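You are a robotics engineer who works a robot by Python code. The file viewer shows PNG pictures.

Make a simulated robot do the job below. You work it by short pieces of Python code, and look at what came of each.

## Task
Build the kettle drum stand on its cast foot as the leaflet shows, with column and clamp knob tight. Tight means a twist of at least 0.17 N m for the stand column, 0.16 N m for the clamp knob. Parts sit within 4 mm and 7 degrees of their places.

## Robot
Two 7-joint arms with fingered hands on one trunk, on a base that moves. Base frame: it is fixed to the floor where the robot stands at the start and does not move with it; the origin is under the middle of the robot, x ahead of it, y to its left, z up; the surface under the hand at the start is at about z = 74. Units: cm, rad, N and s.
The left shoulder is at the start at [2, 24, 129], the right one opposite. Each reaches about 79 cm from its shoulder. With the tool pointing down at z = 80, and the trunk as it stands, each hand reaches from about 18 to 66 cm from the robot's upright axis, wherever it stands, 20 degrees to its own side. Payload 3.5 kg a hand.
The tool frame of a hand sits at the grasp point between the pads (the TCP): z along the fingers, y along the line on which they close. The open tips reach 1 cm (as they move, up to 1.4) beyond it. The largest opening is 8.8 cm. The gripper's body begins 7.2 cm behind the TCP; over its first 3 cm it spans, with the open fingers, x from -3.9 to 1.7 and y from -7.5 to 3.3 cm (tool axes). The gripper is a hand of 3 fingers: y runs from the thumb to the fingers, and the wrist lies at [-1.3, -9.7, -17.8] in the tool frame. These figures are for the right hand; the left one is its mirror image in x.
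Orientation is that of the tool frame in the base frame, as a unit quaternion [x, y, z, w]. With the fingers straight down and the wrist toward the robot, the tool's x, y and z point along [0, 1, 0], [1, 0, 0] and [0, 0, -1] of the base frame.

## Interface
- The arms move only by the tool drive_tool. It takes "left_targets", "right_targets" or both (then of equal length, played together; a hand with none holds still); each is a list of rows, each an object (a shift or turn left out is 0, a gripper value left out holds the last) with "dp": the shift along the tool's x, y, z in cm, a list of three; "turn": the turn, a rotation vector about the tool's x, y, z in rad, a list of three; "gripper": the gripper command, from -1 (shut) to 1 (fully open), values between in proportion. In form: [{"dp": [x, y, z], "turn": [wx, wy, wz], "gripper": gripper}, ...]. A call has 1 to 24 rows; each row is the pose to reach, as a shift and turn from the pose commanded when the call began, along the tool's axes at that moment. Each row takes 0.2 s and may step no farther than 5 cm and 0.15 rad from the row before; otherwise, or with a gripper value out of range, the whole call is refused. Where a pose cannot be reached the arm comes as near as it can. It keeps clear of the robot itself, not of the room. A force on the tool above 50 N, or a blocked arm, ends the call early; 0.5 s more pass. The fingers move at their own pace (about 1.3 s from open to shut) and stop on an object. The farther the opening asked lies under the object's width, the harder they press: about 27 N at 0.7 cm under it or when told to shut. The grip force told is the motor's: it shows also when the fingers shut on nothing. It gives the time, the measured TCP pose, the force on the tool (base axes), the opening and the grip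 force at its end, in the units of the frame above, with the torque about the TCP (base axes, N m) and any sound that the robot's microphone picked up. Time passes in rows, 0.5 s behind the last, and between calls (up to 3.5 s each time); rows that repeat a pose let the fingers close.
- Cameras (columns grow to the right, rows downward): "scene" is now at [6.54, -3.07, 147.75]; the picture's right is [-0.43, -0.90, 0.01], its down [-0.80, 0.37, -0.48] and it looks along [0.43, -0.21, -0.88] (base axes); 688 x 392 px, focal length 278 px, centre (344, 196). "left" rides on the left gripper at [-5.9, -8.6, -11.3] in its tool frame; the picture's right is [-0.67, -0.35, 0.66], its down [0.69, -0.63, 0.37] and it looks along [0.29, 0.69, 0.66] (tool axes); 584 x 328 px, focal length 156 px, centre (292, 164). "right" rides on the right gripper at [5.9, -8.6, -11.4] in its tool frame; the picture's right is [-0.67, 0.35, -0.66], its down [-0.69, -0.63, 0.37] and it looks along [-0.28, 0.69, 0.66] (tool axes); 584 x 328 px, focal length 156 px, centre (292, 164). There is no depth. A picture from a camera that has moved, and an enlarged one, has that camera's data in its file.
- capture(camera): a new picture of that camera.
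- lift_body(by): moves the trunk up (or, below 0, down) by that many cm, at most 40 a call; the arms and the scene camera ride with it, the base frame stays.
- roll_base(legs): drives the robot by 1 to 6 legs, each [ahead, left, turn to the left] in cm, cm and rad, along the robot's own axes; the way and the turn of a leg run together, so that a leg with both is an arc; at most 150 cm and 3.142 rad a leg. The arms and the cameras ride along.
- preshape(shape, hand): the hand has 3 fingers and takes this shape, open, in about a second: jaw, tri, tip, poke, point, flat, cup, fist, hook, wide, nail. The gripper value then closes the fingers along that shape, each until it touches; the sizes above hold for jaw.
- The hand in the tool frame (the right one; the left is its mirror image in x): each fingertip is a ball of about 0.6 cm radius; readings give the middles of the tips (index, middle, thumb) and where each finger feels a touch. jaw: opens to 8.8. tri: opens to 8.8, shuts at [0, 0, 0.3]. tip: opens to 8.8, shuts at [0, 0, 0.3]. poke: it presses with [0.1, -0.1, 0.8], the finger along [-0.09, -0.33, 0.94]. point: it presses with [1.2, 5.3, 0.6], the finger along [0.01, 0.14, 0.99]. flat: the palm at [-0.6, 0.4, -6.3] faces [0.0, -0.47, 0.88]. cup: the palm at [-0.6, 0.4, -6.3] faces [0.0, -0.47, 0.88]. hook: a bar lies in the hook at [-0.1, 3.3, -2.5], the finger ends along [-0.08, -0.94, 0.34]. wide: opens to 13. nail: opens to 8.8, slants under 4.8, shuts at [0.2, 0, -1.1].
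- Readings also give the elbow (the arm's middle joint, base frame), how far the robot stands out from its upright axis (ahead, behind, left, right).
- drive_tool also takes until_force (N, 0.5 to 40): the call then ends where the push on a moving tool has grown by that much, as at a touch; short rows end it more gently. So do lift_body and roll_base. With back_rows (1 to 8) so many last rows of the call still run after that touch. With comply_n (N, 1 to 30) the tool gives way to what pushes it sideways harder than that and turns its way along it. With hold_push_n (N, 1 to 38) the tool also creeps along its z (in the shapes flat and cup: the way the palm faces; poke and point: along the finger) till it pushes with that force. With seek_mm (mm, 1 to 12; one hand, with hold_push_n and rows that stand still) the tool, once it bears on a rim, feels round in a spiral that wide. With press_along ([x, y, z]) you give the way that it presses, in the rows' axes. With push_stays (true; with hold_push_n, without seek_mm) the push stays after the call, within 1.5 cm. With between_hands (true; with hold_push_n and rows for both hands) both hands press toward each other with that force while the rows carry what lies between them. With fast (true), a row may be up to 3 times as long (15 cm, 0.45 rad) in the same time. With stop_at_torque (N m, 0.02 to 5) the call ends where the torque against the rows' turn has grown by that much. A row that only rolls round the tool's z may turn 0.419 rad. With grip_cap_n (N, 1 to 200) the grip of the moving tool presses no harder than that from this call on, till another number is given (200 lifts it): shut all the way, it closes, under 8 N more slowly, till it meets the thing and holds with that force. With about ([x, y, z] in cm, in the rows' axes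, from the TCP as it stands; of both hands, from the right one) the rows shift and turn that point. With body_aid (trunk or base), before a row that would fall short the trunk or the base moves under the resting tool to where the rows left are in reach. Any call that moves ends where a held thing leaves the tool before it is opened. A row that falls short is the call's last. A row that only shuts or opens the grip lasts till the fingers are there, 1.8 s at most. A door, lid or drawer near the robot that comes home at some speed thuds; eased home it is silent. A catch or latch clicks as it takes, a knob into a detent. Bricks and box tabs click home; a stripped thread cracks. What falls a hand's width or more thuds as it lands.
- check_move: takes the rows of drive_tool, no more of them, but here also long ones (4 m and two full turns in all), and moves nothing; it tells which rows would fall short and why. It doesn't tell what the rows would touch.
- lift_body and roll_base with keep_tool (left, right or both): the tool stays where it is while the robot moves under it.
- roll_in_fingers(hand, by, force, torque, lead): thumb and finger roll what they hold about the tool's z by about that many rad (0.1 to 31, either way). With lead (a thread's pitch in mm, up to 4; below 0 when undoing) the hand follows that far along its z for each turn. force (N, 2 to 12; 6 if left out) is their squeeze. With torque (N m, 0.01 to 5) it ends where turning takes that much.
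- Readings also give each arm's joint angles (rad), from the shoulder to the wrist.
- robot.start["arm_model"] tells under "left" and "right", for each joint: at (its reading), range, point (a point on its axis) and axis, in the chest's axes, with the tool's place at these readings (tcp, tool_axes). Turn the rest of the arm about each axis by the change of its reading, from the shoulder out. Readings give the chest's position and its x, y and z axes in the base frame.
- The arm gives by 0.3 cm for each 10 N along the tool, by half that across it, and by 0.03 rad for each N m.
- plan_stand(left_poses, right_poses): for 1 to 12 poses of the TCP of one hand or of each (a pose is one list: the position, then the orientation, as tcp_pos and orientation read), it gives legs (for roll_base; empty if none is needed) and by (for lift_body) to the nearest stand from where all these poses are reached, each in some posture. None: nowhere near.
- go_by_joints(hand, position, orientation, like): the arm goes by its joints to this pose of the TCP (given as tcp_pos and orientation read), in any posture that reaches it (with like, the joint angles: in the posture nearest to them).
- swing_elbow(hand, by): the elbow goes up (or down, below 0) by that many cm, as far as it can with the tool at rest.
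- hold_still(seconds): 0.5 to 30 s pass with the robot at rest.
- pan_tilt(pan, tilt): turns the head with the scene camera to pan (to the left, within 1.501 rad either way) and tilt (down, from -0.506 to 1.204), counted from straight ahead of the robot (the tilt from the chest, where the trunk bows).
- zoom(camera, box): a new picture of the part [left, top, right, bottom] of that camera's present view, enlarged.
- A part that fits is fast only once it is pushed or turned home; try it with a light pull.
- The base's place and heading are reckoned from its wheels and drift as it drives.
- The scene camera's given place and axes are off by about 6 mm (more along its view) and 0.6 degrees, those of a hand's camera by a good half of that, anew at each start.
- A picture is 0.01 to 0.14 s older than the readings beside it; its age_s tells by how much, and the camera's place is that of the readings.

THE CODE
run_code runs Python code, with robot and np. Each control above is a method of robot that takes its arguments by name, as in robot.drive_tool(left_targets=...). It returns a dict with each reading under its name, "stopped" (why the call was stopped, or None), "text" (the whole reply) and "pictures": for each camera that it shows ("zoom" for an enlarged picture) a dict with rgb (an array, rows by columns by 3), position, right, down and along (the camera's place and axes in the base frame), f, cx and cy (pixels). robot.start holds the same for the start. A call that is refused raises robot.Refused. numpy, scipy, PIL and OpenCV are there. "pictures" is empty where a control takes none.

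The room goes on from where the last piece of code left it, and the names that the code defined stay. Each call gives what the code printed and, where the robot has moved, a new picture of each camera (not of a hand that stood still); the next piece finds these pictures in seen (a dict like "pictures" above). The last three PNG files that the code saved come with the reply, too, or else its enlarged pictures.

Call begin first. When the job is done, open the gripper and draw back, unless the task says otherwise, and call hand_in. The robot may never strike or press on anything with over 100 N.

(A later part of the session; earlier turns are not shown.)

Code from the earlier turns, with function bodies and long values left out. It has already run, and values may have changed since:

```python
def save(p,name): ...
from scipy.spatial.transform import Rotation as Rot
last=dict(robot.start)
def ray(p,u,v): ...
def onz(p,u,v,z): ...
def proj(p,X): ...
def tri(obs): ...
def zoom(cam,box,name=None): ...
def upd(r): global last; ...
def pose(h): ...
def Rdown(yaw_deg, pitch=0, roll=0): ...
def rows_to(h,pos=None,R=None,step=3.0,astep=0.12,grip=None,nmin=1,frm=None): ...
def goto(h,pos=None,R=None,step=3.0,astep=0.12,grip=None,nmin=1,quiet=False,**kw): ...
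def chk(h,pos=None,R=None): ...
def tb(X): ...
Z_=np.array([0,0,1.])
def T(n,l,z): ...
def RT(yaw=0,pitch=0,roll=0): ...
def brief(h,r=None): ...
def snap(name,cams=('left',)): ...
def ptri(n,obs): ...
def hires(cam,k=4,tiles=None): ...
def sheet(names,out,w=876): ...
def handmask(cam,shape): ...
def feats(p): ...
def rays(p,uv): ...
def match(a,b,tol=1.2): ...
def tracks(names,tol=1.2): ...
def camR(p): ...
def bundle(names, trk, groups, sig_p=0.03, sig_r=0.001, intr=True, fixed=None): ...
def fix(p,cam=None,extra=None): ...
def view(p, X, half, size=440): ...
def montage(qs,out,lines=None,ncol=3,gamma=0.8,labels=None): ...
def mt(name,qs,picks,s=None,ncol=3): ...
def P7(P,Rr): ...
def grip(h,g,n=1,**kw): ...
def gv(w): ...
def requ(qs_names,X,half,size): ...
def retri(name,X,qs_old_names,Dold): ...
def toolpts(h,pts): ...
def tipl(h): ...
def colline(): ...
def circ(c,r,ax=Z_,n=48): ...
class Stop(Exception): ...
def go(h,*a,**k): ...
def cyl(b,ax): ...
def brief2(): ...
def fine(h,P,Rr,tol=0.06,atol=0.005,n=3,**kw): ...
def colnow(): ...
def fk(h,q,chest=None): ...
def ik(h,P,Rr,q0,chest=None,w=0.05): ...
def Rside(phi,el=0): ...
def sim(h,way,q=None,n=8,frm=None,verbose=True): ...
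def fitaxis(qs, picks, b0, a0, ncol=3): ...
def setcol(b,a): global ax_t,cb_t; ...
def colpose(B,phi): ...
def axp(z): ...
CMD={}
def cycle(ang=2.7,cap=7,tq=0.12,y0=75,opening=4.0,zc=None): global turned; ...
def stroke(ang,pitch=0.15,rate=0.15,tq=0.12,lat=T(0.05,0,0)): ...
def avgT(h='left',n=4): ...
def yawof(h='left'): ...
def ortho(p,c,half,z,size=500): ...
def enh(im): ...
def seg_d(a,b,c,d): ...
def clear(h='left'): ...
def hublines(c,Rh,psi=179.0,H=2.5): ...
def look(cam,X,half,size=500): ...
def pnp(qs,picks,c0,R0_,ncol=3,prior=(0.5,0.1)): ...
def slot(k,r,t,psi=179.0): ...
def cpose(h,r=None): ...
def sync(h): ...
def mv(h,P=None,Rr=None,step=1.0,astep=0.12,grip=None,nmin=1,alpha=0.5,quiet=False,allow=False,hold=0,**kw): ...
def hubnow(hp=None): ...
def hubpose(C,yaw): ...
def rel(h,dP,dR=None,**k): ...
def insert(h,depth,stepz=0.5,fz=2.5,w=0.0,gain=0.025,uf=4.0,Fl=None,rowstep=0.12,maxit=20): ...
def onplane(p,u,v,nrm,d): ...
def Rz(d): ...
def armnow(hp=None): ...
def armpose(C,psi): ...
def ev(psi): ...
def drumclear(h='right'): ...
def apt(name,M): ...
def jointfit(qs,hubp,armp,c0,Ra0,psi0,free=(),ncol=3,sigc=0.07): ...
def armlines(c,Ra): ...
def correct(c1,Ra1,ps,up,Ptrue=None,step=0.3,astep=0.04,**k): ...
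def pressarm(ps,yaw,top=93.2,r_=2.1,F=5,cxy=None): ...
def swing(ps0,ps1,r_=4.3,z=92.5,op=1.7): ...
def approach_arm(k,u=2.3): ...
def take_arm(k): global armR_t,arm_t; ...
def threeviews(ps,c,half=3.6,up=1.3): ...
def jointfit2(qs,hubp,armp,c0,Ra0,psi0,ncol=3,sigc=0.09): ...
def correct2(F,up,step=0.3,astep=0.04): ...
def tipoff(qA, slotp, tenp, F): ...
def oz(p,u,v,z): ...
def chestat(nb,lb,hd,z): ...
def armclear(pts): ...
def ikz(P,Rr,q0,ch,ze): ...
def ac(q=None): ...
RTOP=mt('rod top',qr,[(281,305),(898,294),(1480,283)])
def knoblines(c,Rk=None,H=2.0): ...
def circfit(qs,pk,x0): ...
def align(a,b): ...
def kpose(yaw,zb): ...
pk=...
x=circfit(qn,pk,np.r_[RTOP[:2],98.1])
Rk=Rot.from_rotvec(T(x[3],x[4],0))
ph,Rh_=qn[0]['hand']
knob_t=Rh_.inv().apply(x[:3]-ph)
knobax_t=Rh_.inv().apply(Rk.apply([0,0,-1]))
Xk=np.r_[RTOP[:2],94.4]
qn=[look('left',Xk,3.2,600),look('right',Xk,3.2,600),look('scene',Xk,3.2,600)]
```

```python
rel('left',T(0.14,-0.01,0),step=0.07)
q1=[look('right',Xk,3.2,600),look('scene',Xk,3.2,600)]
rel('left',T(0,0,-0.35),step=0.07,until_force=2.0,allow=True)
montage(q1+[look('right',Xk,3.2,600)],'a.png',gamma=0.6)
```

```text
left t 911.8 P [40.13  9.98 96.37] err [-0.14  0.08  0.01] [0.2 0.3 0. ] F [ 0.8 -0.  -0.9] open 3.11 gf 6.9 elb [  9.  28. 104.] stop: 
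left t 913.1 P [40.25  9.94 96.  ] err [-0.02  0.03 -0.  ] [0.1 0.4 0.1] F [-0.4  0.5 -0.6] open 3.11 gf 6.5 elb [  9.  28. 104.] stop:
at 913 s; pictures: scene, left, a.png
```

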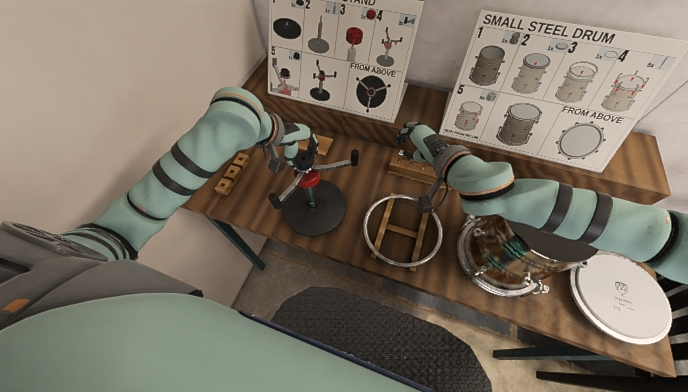

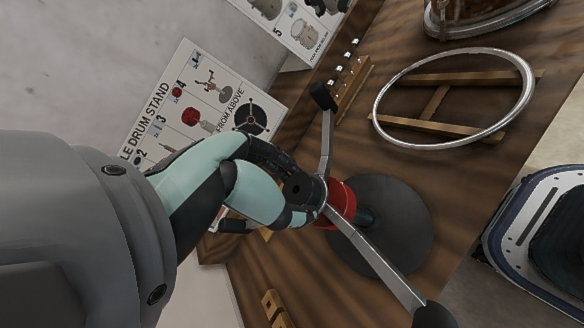

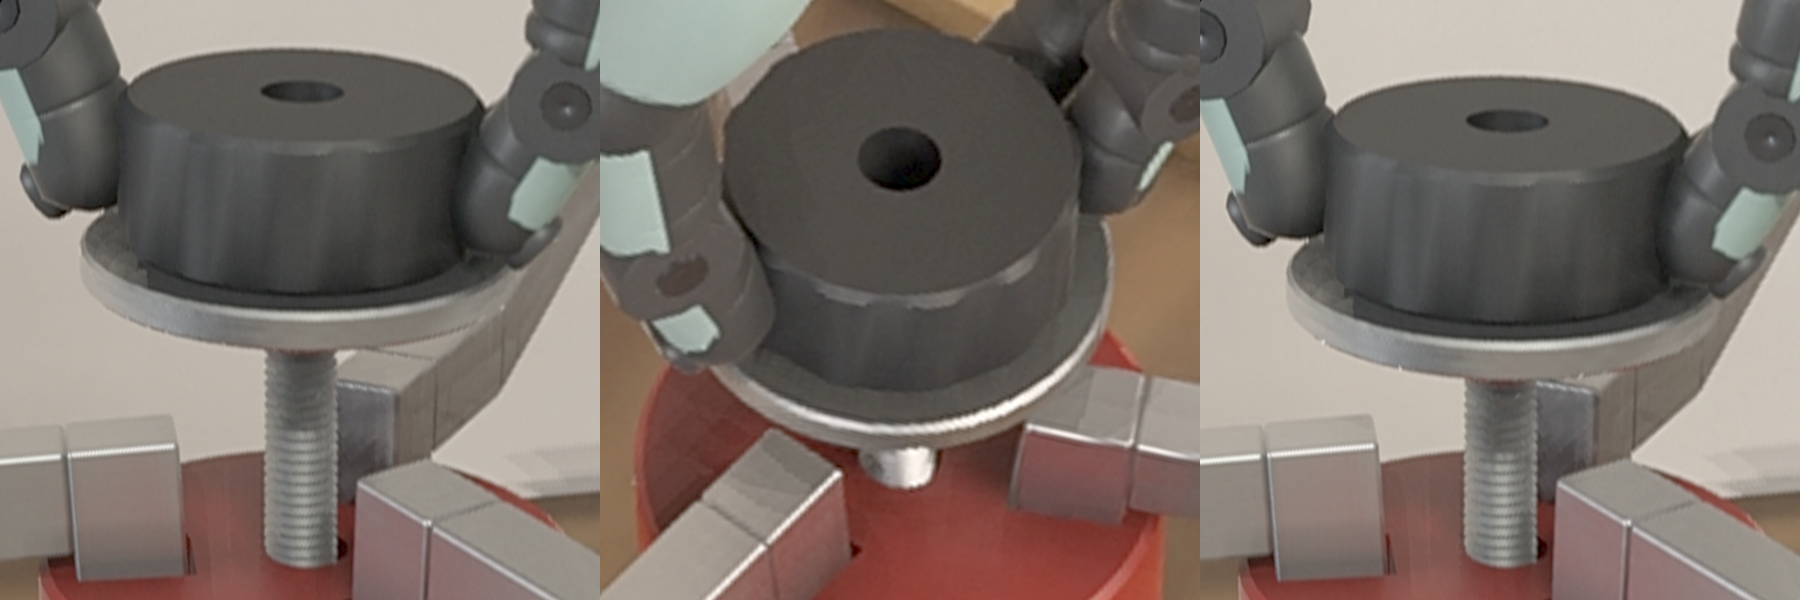

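```python
rel('left',T(-0.03,0,0),step=0.07)
print(insert('left',1.0,stepz=0.25,fz=1.5,w=0.3,uf=2.5,rowstep=0.07,maxit=5))
qn=[look('left',Xk,3.2,600),look('right',Xk,3.2,600),look('scene',Xk,3.2,600)]
montage(qn,'a.png',gamma=0.6)
```

```text
left t 913.4 P [40.25  9.94 96.  ] err [ 0.01  0.03 -0.  ] [0.1 0.4 0.1] F [-0.8 -0.3  0.9] open 3.03 gf 7.0 elb [  9.  28. 104.] stop: 
  sunk 0.26 P [40.25 10.06 95.74] F [-0.2  0.1 -0.3] T [-0.    0.01  0.02] open 3.03
  sunk 0.42 P [40.33 10.03 95.58] F [ 0.5 -0.4 -0.4] T [ 0.04 -0.01  0.05] open 3.03
  sunk 0.83 P [40.27  9.99 95.17] F [-0.2 -0.3 -0.3] T [-0.02  0.   -0.03] open 3.03
left t 919.8 P [40.25  9.93 95.25] err [0.01 0.04 0.25] [0.3 0.3 0. ] F [ 1.4  0.2 -1.1] open 3.03 gf 7.1 elb [  8.  28. 103.] stop: stopped in row 3 (left hand): the force on the tool changed by as much
  sunk 0.75 P [40.25  9.93 95.25] F [ 0.9  0.2 -1.5] T [ 0.01 -0.05  0.01] open 3.03
left t 922.0 P [40.28  9.93 95.23] err [ 0.   -0.    0.22] [ 0. -0. -0.] F [-0.7 -0.6  0.3] open 2.99 gf 6.9 elb [  8.  28. 103.] stop: stopped in row 4 (left hand): the force on the tool changed by as much
  sunk 0.77 P [40.28  9.93 95.23] F [-0.6 -0.4  0.2] T [ 0.01 -0.02  0.04] open 2.99
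False
at 923 s; pictures: scene, left, a.png
```

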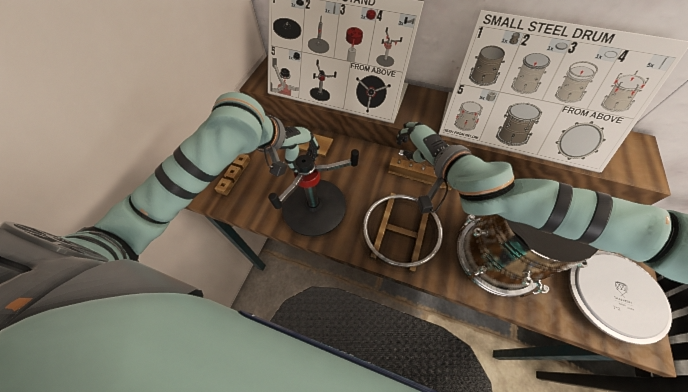

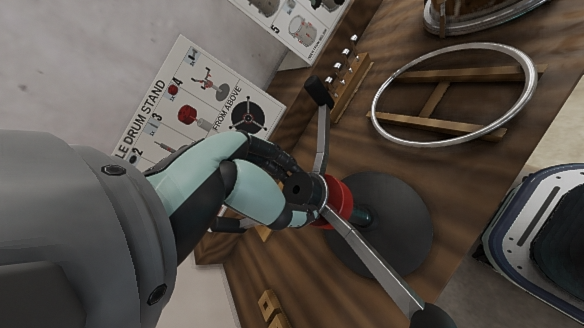

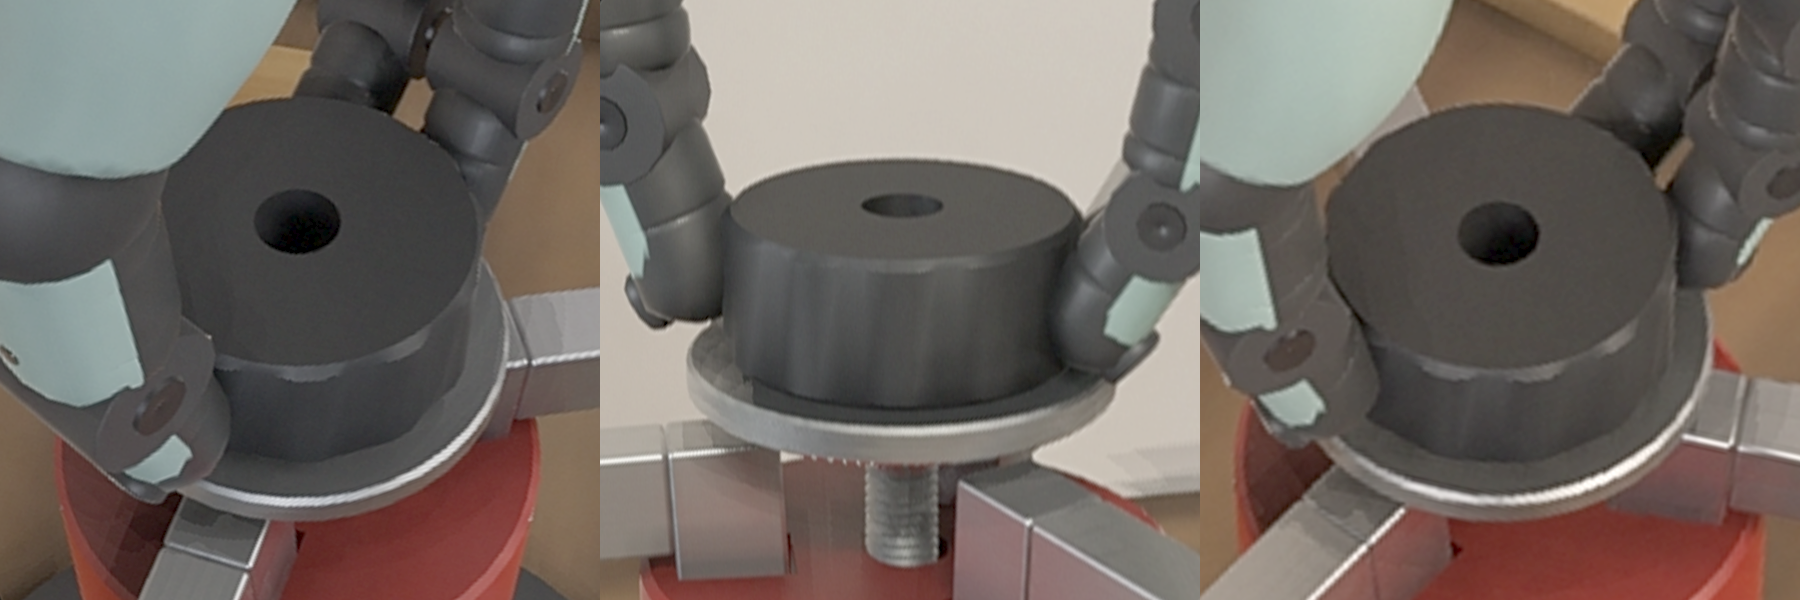

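```python
def kstroke(ang,pitch=0.125,rate=0.12,tq=0.12,about=(0,0,0),extra=0.0):
    h='left'; p0,r0=CMD[h]; n=int(np.ceil(abs(ang)/rate)); ax=r0.inv().apply(-Z_); about=np.array(about,float); rows=[]
    for i in range(1,n+1):
        Rr=Rot.from_rotvec(ax*ang*i/n); dp=about-Rr.apply(about)+ax*(pitch*ang/(2*np.pi)+extra)*i/n
        rows.append(dict(dp=[float(v) for v in dp],turn=[float(v) for v in ax*ang*i/n]))
    r=upd(robot.drive_tool(left_targets=rows,**({'stop_at_torque':tq} if tq else {})))
    if r['stopped']: CMD[h]=(p0,pose(h)[1])
    else: CMD[h]=(p0+r0.apply(rows[-1]['dp']),r0*Rot.from_rotvec(rows[-1]['turn']))
    brief(h,r)
    if 'leant' in r['text']: raise Stop('leant')
    return r
rel('left',-Z_*0.1,step=0.05); print(avgT(n=2))
qa=look('right',Xk,3.2,600)
kstroke(1.2,about=knob_t); print(avgT(n=2)); ac()
qb=look('right',Xk,3.2,600)
kstroke(1.1,about=knob_t); print(avgT(n=2)); ac()
qc=look('right',Xk,3.2,600)
montage([qa,qb,qc],'a.png',gamma=0.6)
```

```text
left t 923.2 P [40.28  9.93 95.21] err [ 0.   -0.    0.08] [-0. -0.  0.] F [-0.3 -0.2  1.3] open 3.0 gf 6.7 elb [  8.  28. 103.] stop: 
(array([ 0.001, -0.016,  0.025]), array([-0.476, -0.182,  1.225]))
left t 926.6 T-pos [40.288  9.862 94.92 ] yaw -89.0 z [-0.013  0.004 -1.   ] F [-0.5 -0.9  1.2] T [ 0.01 -0.03  0.06] open 2.98 gf 6.9 elb [ 15.  30. 108.] stop: None
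   >> left_touch: [[-0.45, 1.91, 0.33], [0.63, 1.92, 0.25], [0.06, -1.81, 0.25]]
(array([-0.001, -0.011,  0.045]), array([-0.896, -1.696,  1.83 ]))
   elbow [ 15.  30. 108.] wrist [ 42.  20. 113.] drum 53.9 stand 16.5 [ 0.4   0.86 -0.29  1.76  2.07 -1.79 -0.48]
left t 929.8 T-pos [40.361  9.976 94.91 ] yaw -151.9 z [ 0.008  0.01  -1.   ] F [-3.2 -1.7  0.6] T [-0.03  0.03  0.  ] open 3.13 gf 7.2 elb [ 24.  27. 113.] stop: None
   >> left_touch: [[-0.51, 1.85, 0.36], [0.52, 1.93, 0.28], [0.19, -1.81, 0.19]]
(array([-0.017,  0.031,  0.02 ]), array([-3.792, -1.041,  0.96 ]))
   elbow [ 24.  27. 113.] wrist [ 49.  13. 113.] drum 48.3 stand 16.1 [ 0.79  0.84 -0.72  1.47  2.6  -2.42 -1.02]
at 931 s; pictures: scene, left, a.png
```

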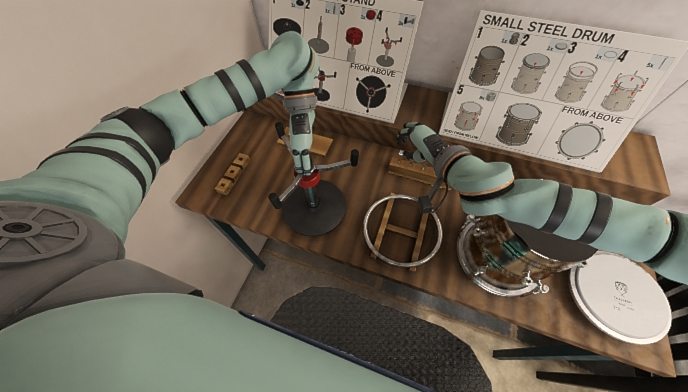

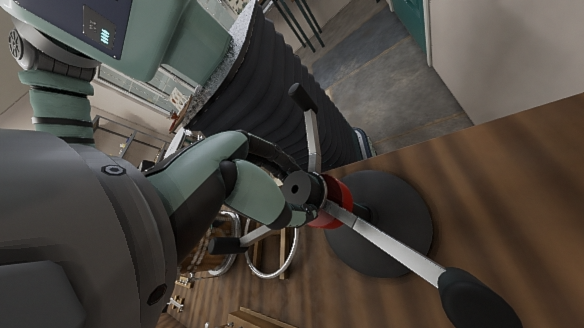

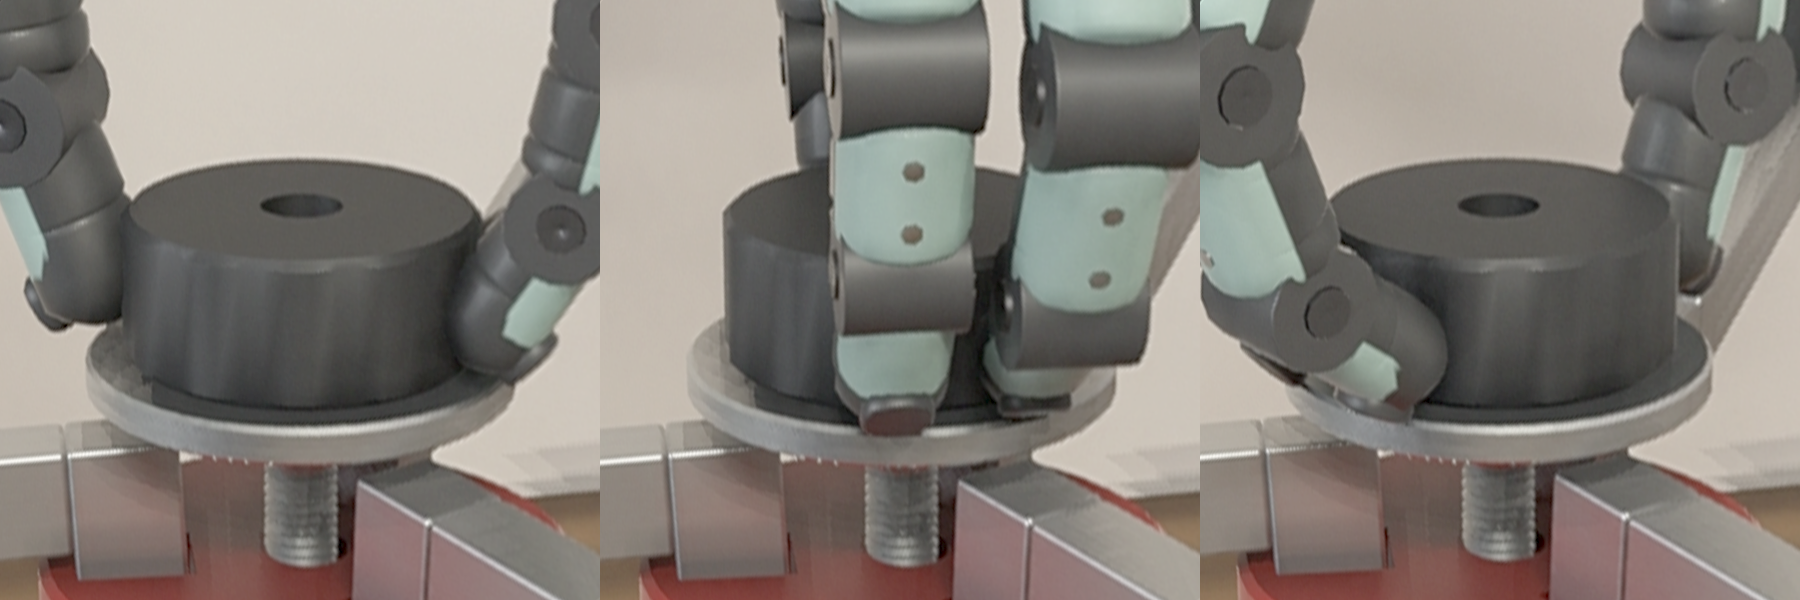

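```python
kturn=2.3; KTOP0=95.57; KXY=np.r_[RTOP[:2]]+T(0.0,0.02,0)[:2]
def ktop(): return max(KTOP0-0.125*kturn/(2*np.pi),94.85)
def kcycle(ang=2.6,cap=6,tq=0.12,y0=50,lat=None):
    global kturn
    grip('left',gv(4.7))
    zc=ktop()-0.22
    mv('left',np.r_[KXY,zc+0.2],None,step=0.2,quiet=True)
    mv('left',np.r_[KXY,zc+0.1],RT(y0),astep=0.14,quiet=True)
    mv('left',np.r_[KXY,zc],RT(y0),quiet=True)
    q=look('right',Xk,3.2,600)
    grip('left',gv(4.1))
    r=grip('left',-1,grip_cap_n=cap); print('  grip',r['left_opening'],'F',tb(r['left_contact_force']).round(1),r.get('left_touch'))
    ya=pose('left')[1]
    r=kstroke(ang,tq=tq,rate=0.14)
    kturn+=(ya.inv()*pose('left')[1]).as_rotvec()[2]
    print('  turned %.1f'%kturn,avgT(n=1))
    return r,q
r,qa=kcycle()
r,qb=kcycle()
grip('left',gv(4.7)); qc=look('right',Xk,3.2,600)
montage([qa,qb,qc],'a.png',gamma=0.6)
```

```text
t: 937.9
left_tcp_pos: [41.05, -5.48, 95.28]
left_orientation: [0.457, 0.889, 0.0, -0.002]
left_contact_force: [0.2, -0.1, -0.5]
left_torque: [-0.01, -0.01, -0.02]
left_opening: 4.88
left_gripper_force: 0.0
left_shape: tri
left_fingertips: [[-0.66, 3.04, 0.35], [0.67, 2.95, 0.3], [-0.07, -3.1, 0.36]]
left_joint angles: [0.642, 0.846, -0.848, 2.136, 1.721, -2.855, -3.009]
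left_elbow: [29.53, 18.51, 109.9]
left hand out of reach, approached as far as the arm can: row 20 (row 20: joint 6, 7 at its end (1 is at the shoulder); short by 0.1 cm and 0.122 rad)
right_tcp_pos: [41.15, -27.01, 98.98]
right_orientation: [0.522, 0.798, 0.254, 0.163]
right_contact_force: [-0.6, 0.6, -0.1]
right_torque: [-0.02, -0.03, -0.03]
right_opening: 1.48
right_gripper_force: 0.0
right_shape: jaw
right_fingertips: [[0.53, 1.33, 0.31], [-0.93, 1.27, 0.24], [0.06, -1.27, 0.2]]
right_joint angles: [1.035, 0.665, -1.365, 1.854, 0.01, -0.716, 1.613]
right_elbow: [8.31, -57.73, 114.57]
left joints allow a turn about the tool's z of: [0.0, -4.189]
trunk travel left (down, up): [-33.5, 12.0]
robot x, y, heading: [-5.26, -14.17, -0.381]
stands out: [51.0, 26.4, 50.3, 41.6]
chest position: [-6.81, -13.54, 126.08]
chest axes: [[0.9283, -0.3694, -0.0421], [0.3697, 0.9291, -0.0004], [0.0392, -0.0152, 0.9991]]
head pan, tilt: [0.353, 1.002]
stops so far: 1
Traceback (most recent call last):
  File "code145", line 18, in <module>
    r,qa=kcycle()
         ~~~~~~^^
  File "code145", line 8, in kcycle
    mv('left',np.r_[KXY,zc+0.1],RT(y0),astep=0.14,quiet=True)
    ~~^^^^^^^^^^^^^^^^^^^^^^^^^^^^^^^^^^^^^^^^^^^^^^^^^^^^^^^
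  File "code66", line 22, in mv
    if ((r['stopped'] or 'out of reach' in r['text']) and not allow) or 'leant' in r['text'] or 'left the tool' in r['text']: print(r['text']); raise Stop(r['stopped'])
                                                                                                                                                ^^^^^^^^^^^^^^^^^^^^^^^^
Stop: None
at 938 s; pictures: scene, left
```

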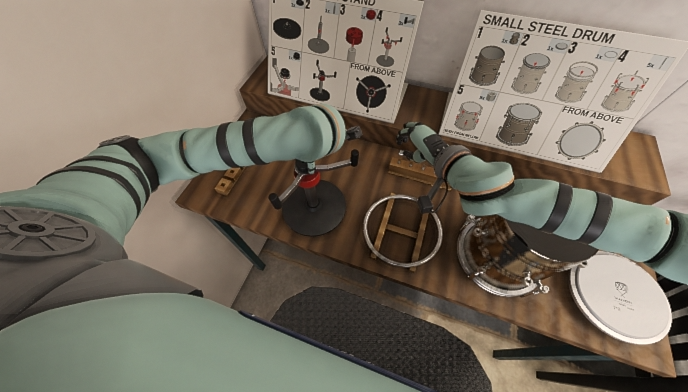

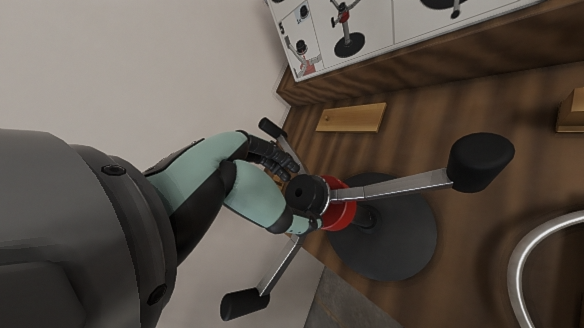

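```python
sync('left')
mv('left',np.r_[KXY,98.0],RT(75),step=0.5,until_force=4)
for yw in (150,-135,-60):
    mv('left',np.r_[KXY,98.0],RT(yw),astep=0.13); ac()
qn=[look('left',Xk,3.6,600),look('right',Xk,3.6,600),look('scene',Xk,3.6,600)]
montage(qn,'a.png',gamma=0.6)
```

```text
left t 939.6 P [40.19  9.84 98.09] err [-0.03 -0.07  0.09] [ 0.1 -0.2  0.3] F [0.  0.  0.5] open 4.88 gf 0.0 elb [ 27.  28. 121.] stop: 
left t 942.0 P [40.08  9.95 97.97] err [-0.14  0.04 -0.03] [ 0.2  0.  -0.3] F [-0.9  0.5  0.5] open 4.88 gf 0.2 elb [ 30.  24. 127.] stop: 
   elbow [ 31.  24. 127.] wrist [ 48.   4. 116.] drum 40.8 stand 19.4 [ 1.41  0.92 -1.6   1.61  2.63 -2.22 -1.93]
left t 944.8 P [40.04  9.79 98.07] err [-0.17 -0.11  0.07] [-0.   0.1  0.1] F [-0.2  0.1  0.4] open 4.88 gf 0.0 elb [ 25.  31. 127.] stop: 
   elbow [ 26.  30. 127.] wrist [ 48.  16. 116.] drum 51.6 stand 18.9 [ 1.28  1.16 -1.51  1.59  2.72 -1.58 -1.42]
left t 947.5 P [40.08  9.87 98.11] err [-0.13 -0.04  0.11] [-0.   0.3  0.2] F [ 0.9  0.1 -0.8] open 4.88 gf 0.0 elb [ 18.  35. 131.] stop: 
   elbow [ 18.  35. 132.] wrist [ 36.  19. 116.] drum 54.7 stand 21.4 [ 1.33  1.47 -1.74  2.04  1.9  -0.45 -0.33]
at 947 s; pictures: scene, left, a.png
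```

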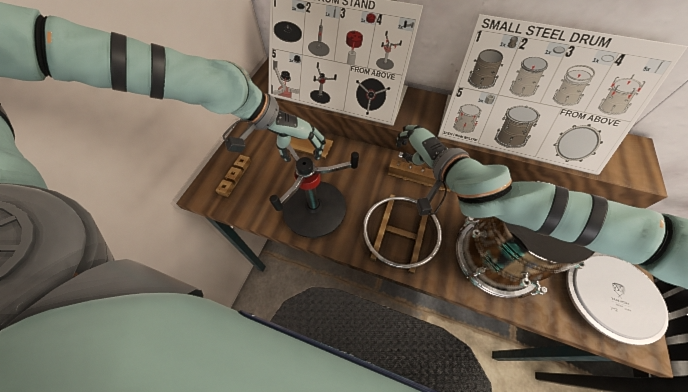

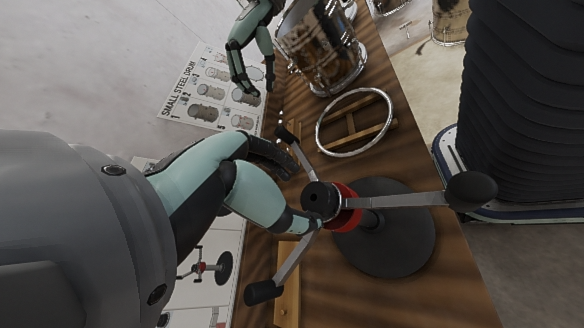

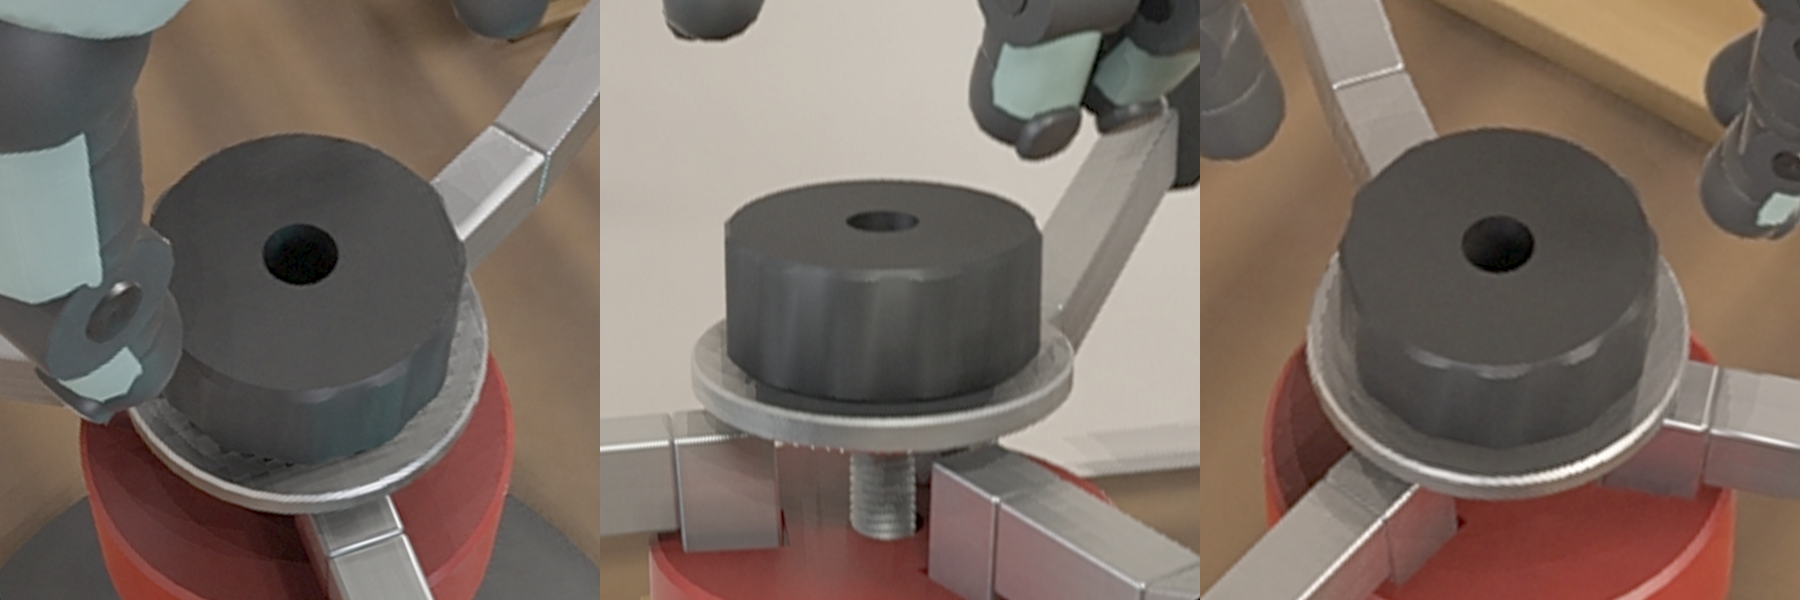

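```python
r=upd(robot.swing_elbow(hand='left',by=-25)); sync('left'); sync('right'); ac(); print(r['text'].count('leant'),tb(r['chest position']),drumclear())
mv('left',np.r_[KXY,97.0],RT(-60),step=0.5)
KC=mt('knob top',[look('left',Xk,3.6,600),qn[1],qn[2]],[(882,221),(1498,243)]); 
ptri('k',[(qn[0],301,254.5),(qn[2],298.5,243.5)])
r,qa=kcycle(); ac()
r,qb=kcycle(); ac()
grip('left',gv(4.7)); qc=look('right',Xk,3.2,600)
montage([qa,qb,qc],'a.png',gamma=0.6)
```

```text
elbow [ 11.  29. 106.] wrist [ 36.  19. 116.] drum 54.6 stand 19.3 [ 0.24  0.78 -0.1   2.    1.74 -1.71  0.  ]
0 [ -1.483 -15.071 126.67 ] 14.5
left t 950.2 P [40.35  9.87 96.95] err [ 0.13 -0.04 -0.05] [ 0.1  0.2 -0.1] F [ 0.5  0.4 -0.5] open 4.88 gf 0.0 elb [ 11.  29. 105.] stop: 
knob top [40.1   9.89 95.46] [0.11 0.11]
k [40.18  9.91 95.45] [0.04 0.04]
  grip 3.19 F [ 0.3 -0.1  0.4] [[-0.58, 1.81, 0.28], [0.61, 1.82, 0.29], [0.07, -1.83, 0.21]]
left t 962.1 T-pos [40.256  9.806 95.43 ] yaw -99.1 z [ 0.    -0.002 -1.   ] F [-4.4 -0.5  0. ] T [-0.01 -0.    0.  ] open 2.93 gf 5.6 elb [ 16.  30. 109.] stop: None
   >> left_touch: [[-0.67, 1.81, 0.41], [0.6, 1.82, 0.36], [-0.01, -1.84, 0.24]]
  turned 4.9 (array([0.009, 0.004, 0.06 ]), array([-3.525,  0.192,  0.33 ]))
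   elbow [ 16.  30. 109.] wrist [ 43.  19. 113.] drum 53.6 stand 16.3 [ 0.45  0.86 -0.35  1.7   2.17 -1.87 -0.61]
  grip 3.1 F [-0.5 -1.9  1.1] [[-0.58, 1.66, 0.3], [0.57, 1.83, 0.29], [0.0, -1.93, 0.29]]
left t 975.9 T-pos [40.163  9.877 95.18 ] yaw -99.0 z [-0.002 -0.004 -1.   ] F [ 0.1 -1.  -0.3] T [-0.03 -0.01  0.04] open 3.29 gf 4.3 elb [ 17.  30. 110.] stop: None
   >> left_touch: [[-0.57, 1.74, 0.29], [0.66, 1.78, 0.28], [-0.02, -1.82, 0.16]]
  turned 7.5 (array([0.009, 0.004, 0.04 ]), array([ 0.166, -1.514, -0.26 ]))
   elbow [ 17.  31. 110.] wrist [ 43.  19. 113.] drum 53.6 stand 16.1 [ 0.47  0.91 -0.4   1.7   2.17 -1.8  -0.65]
at 978 s; pictures: scene, left, a.png
```

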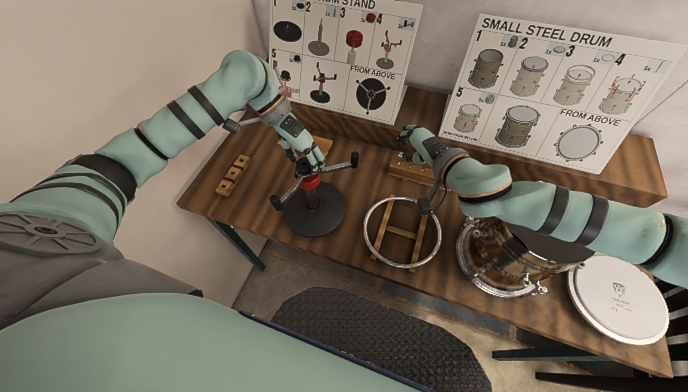

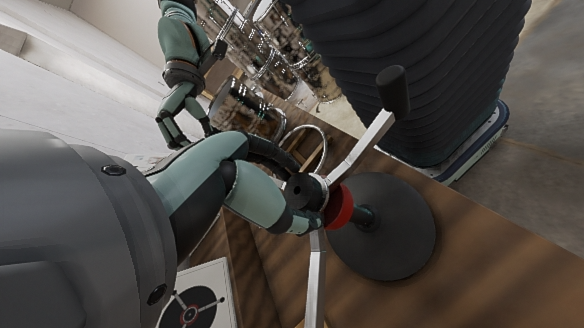

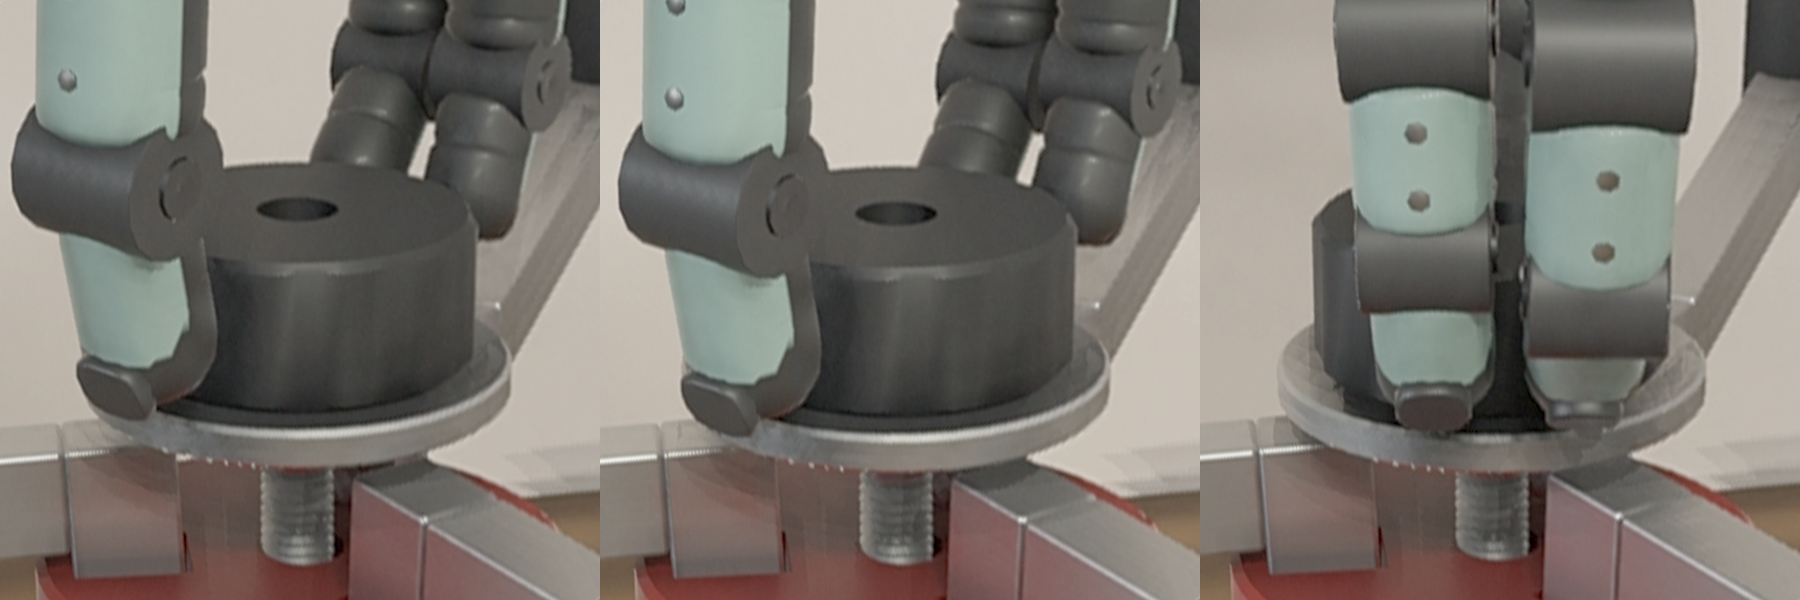

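```python
KTOP0=95.52; KXY=T(40.18,9.9,0)[:2]
pics=[]
for i in range(6):
    r,q=kcycle(); pics.append(q)
    if r['stopped']: break
ac(); print(drumclear())
montage(pics,'a.png',gamma=0.6)
```

```text
grip 3.3 F [ 0.1 -0.7  0.2] [[-0.61, 1.77, 0.25], [0.58, 1.73, 0.32], [-0.11, -1.87, 0.21]]
left t 989.3 T-pos [40.219  9.953 95.14 ] yaw -99.1 z [ 0.001 -0.008 -1.   ] F [ 1.7 -1.9  0.7] T [-0.04  0.01  0.01] open 3.14 gf 5.6 elb [ 17.  31. 111.] stop: None
   >> left_touch: [[-0.72, 1.8, 0.34], [0.58, 1.77, 0.36], [-0.01, -1.78, 0.22]]
  turned 10.1 (array([-0.007,  0.019,  0.02 ]), array([ 0.524, -1.277,  0.93 ]))
  grip 3.17 F [-0.6 -0.   0.1] [[-0.74, 1.66, 0.3], [0.45, 1.65, 0.3], [-0.01, -1.92, 0.33]]
left t 1002.7 T-pos [40.232  9.893 95.07 ] yaw -99.0 z [-0.001 -0.006 -1.   ] F [-0.  -1.8  1. ] T [-0.03 -0.01  0.02] open 3.22 gf 5.8 elb [ 17.  32. 113.] stop: None
   >> left_touch: [[-0.58, 1.75, 0.32], [0.52, 1.79, 0.3], [0.05, -1.82, 0.21]]
  turned 12.7 (array([-0.024, -0.02 ,  0.   ]), array([-0.723, -1.058,  0.77 ]))
  grip 3.22 F [-0.3 -0.2  0.8] [[-0.61, 1.81, 0.31], [0.55, 1.82, 0.35], [0.03, -1.79, 0.21]]
left t 1016.0 T-pos [40.27   9.962 95.07 ] yaw -98.9 z [ 0.004  0.    -1.   ] F [ 1.3 -1.1  0.5] T [-0.01  0.01  0.04] open 3.24 gf 5.8 elb [ 17.  33. 115.] stop: None
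   >> left_touch: [[-0.47, 1.87, 0.29], [0.51, 1.84, 0.32], [-0.05, -1.73, 0.24]]
  turned 15.3 (array([ 0.022, -0.002,  0.01 ]), array([ 0.812, -1.271,  0.14 ]))
  grip 3.15 F [ 0.3  0.  -0.6] [[-0.63, 1.83, 0.36], [0.5, 1.76, 0.23], [-0.01, -1.92, 0.24]]
left t 1029.5 T-pos [40.243  9.919 95.13 ] yaw -99.1 z [ 0.  0. -1.] F [-1.4 -2.4  0.8] T [0.   0.   0.08] open 3.12 gf 6.1 elb [ 18.  33. 116.] stop: None
   >> left_touch: [[-0.6, 1.85, 0.25], [0.57, 1.77, 0.26], [0.17, -1.77, 0.2]]
  turned 17.9 (array([-0.022,  0.002,  0.02 ]), array([ 0.255, -1.985,  0.58 ]))
  grip 3.15 F [-0.6  0.3 -1.6] [[-0.62, 1.76, 0.42], [0.48, 1.79, 0.27], [0.05, -1.87, 0.23]]
left t 1043.0 T-pos [40.277  9.943 94.85 ] yaw -99.1 z [ 0.001 -0.006 -1.   ] F [ 0.7 -1.  -0.1] T [0.03 0.03 0.04] open 3.15 gf 4.7 elb [ 18.  33. 117.] stop: None
   >> left_touch: [[-0.53, 1.77, 0.36], [0.64, 1.81, 0.47], [0.03, -1.83, 0.25]]
  turned 20.5 (array([-0.002, -0.022,  0.   ]), array([ 0.538, -1.368,  0.5  ]))
  grip 3.02 F [ 1.5  0.2 -0.5] [[-0.57, 1.65, 0.35], [0.59, 1.63, 0.37], [-0.02, -1.96, 0.27]]
left t 1056.9 T-pos [40.073  9.917 94.93 ] yaw -99.0 z [ 0.    -0.004 -1.   ] F [-1.1 -1.4 -0.9] T [-0.04 -0.04  0.04] open 3.14 gf 5.8 elb [ 18.  34. 117.] stop: None
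   >> left_touch: [[-0.54, 1.68, 0.29], [0.54, 1.75, 0.47], [0.14, -1.81, 0.11]]
  turned 23.1 (array([-0.024, -0.02 ,  0.06 ]), array([-1.295, -1.896,  0.06 ]))
   elbow [ 18.  34. 118.] wrist [ 43.  20. 113.] drum 53.7 stand 15.8 [ 0.67  1.15 -0.82  1.71  2.26 -1.4  -0.87]
14.5
at 1057 s; pictures: scene, left, a.png
```

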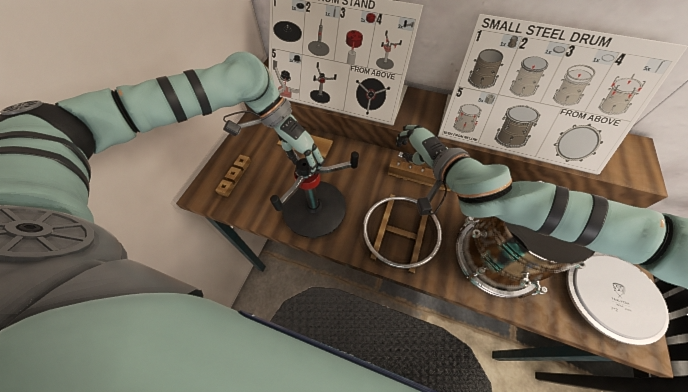

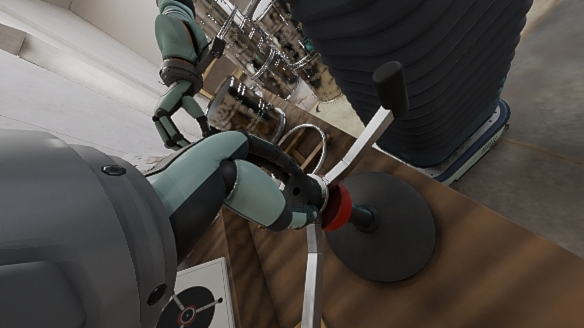

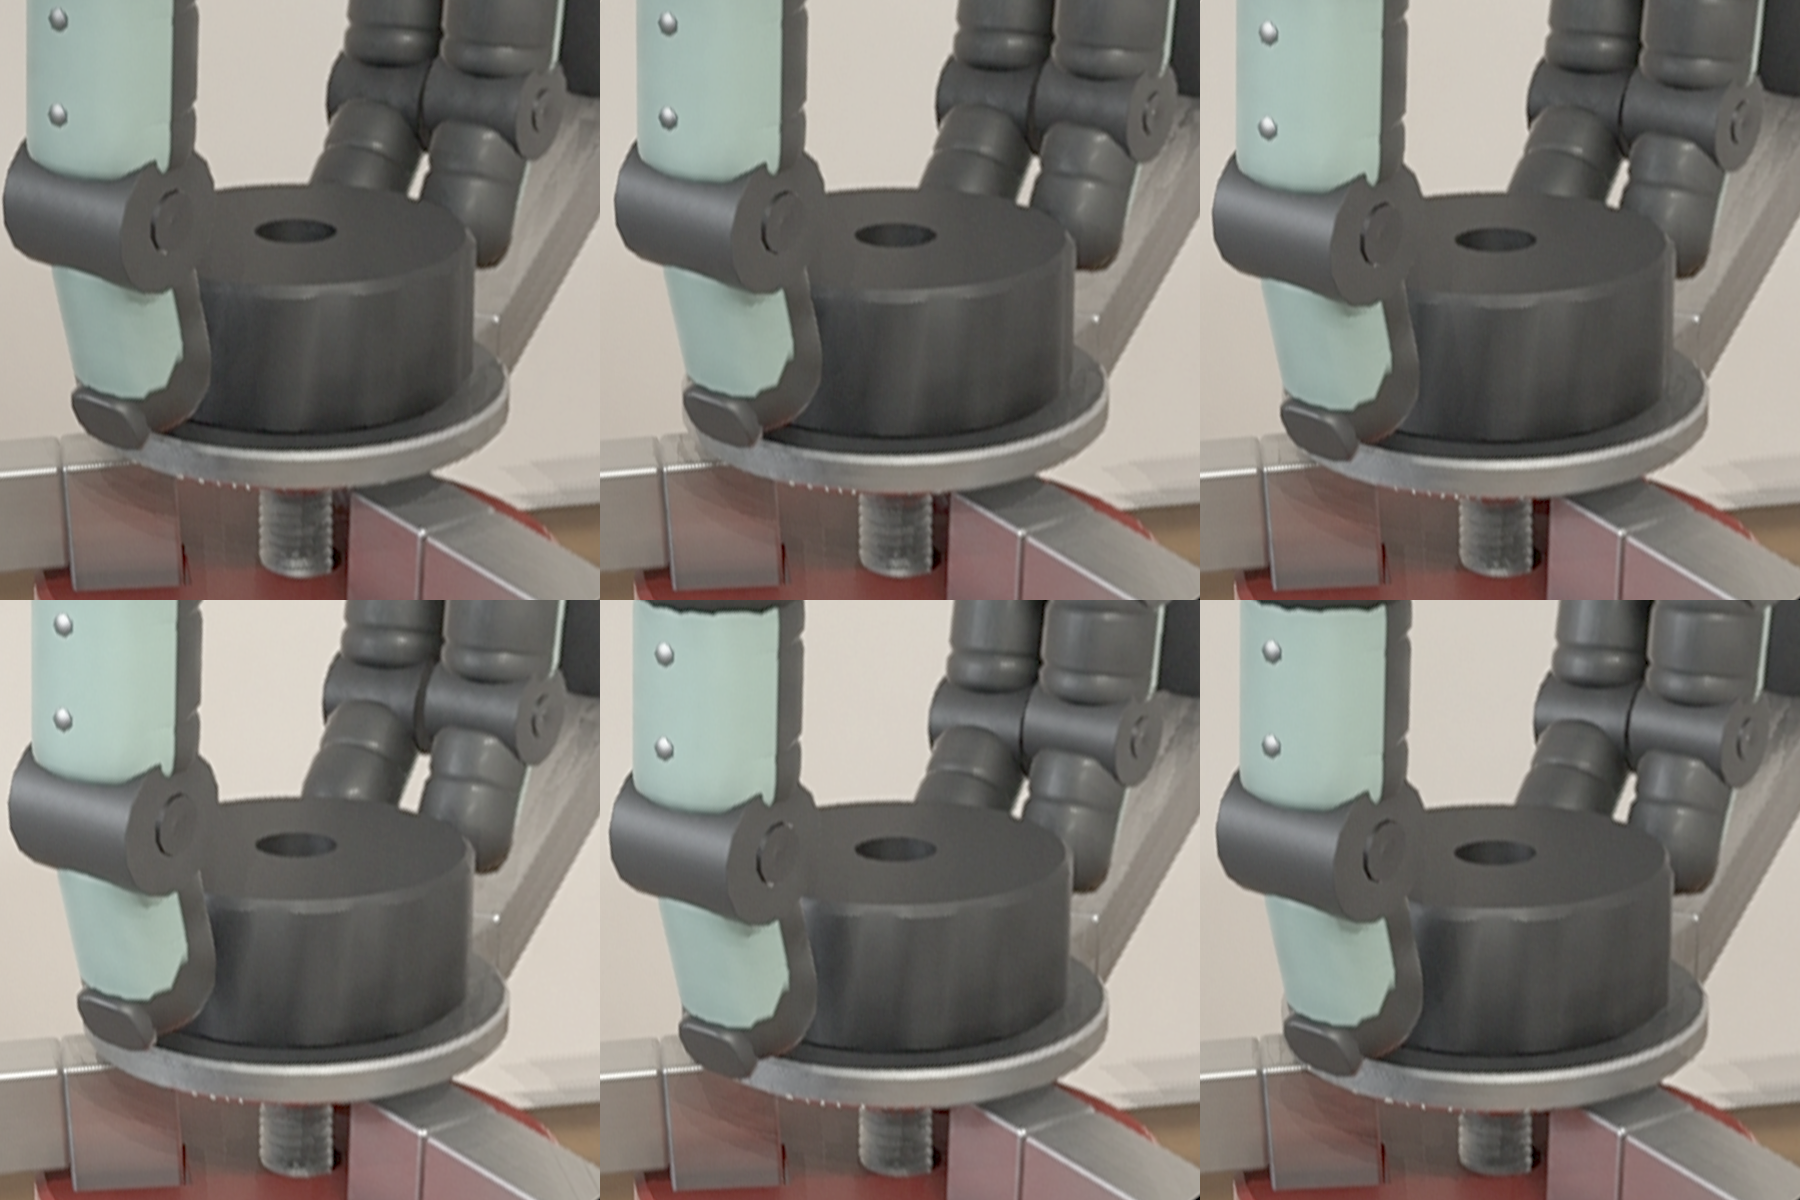

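```python
grip('left',gv(4.7)); rel('left',Z_*3,step=0.5)
r=upd(robot.swing_elbow(hand='left',by=-12)); sync('left'); sync('right'); ac()
upd(robot.pan_tilt(pan=0.35,tilt=1.0))
Xg=np.r_[KXY,93.2]
qn=[look('right',Xg,3.2,700),look('scene',Xg,13,700)]
montage(qn,'a.png',gamma=0.6,lines=lambda i:[np.array([Xg-Z_*0.35,Xg-Z_*0.35+5*ev(p_)]) for p_ in (174,54,-66)] if i else [])
```

```text
left t 1060.2 P [40.16  9.88 97.69] err [-0.02 -0.04 -0.14] [-0.1  0.   0.2] F [ 0.4 -0.4  0.1] open 4.53 gf 0.0 elb [ 18.  34. 119.] stop: 
   elbow [ 17.  28. 107.] wrist [ 43.  20. 116.] drum 54.6 stand 18.6 [ 0.43  0.75 -0.18  1.74  2.22 -2.12 -0.44]
at 1063 s; pictures: scene, left, a.png
```

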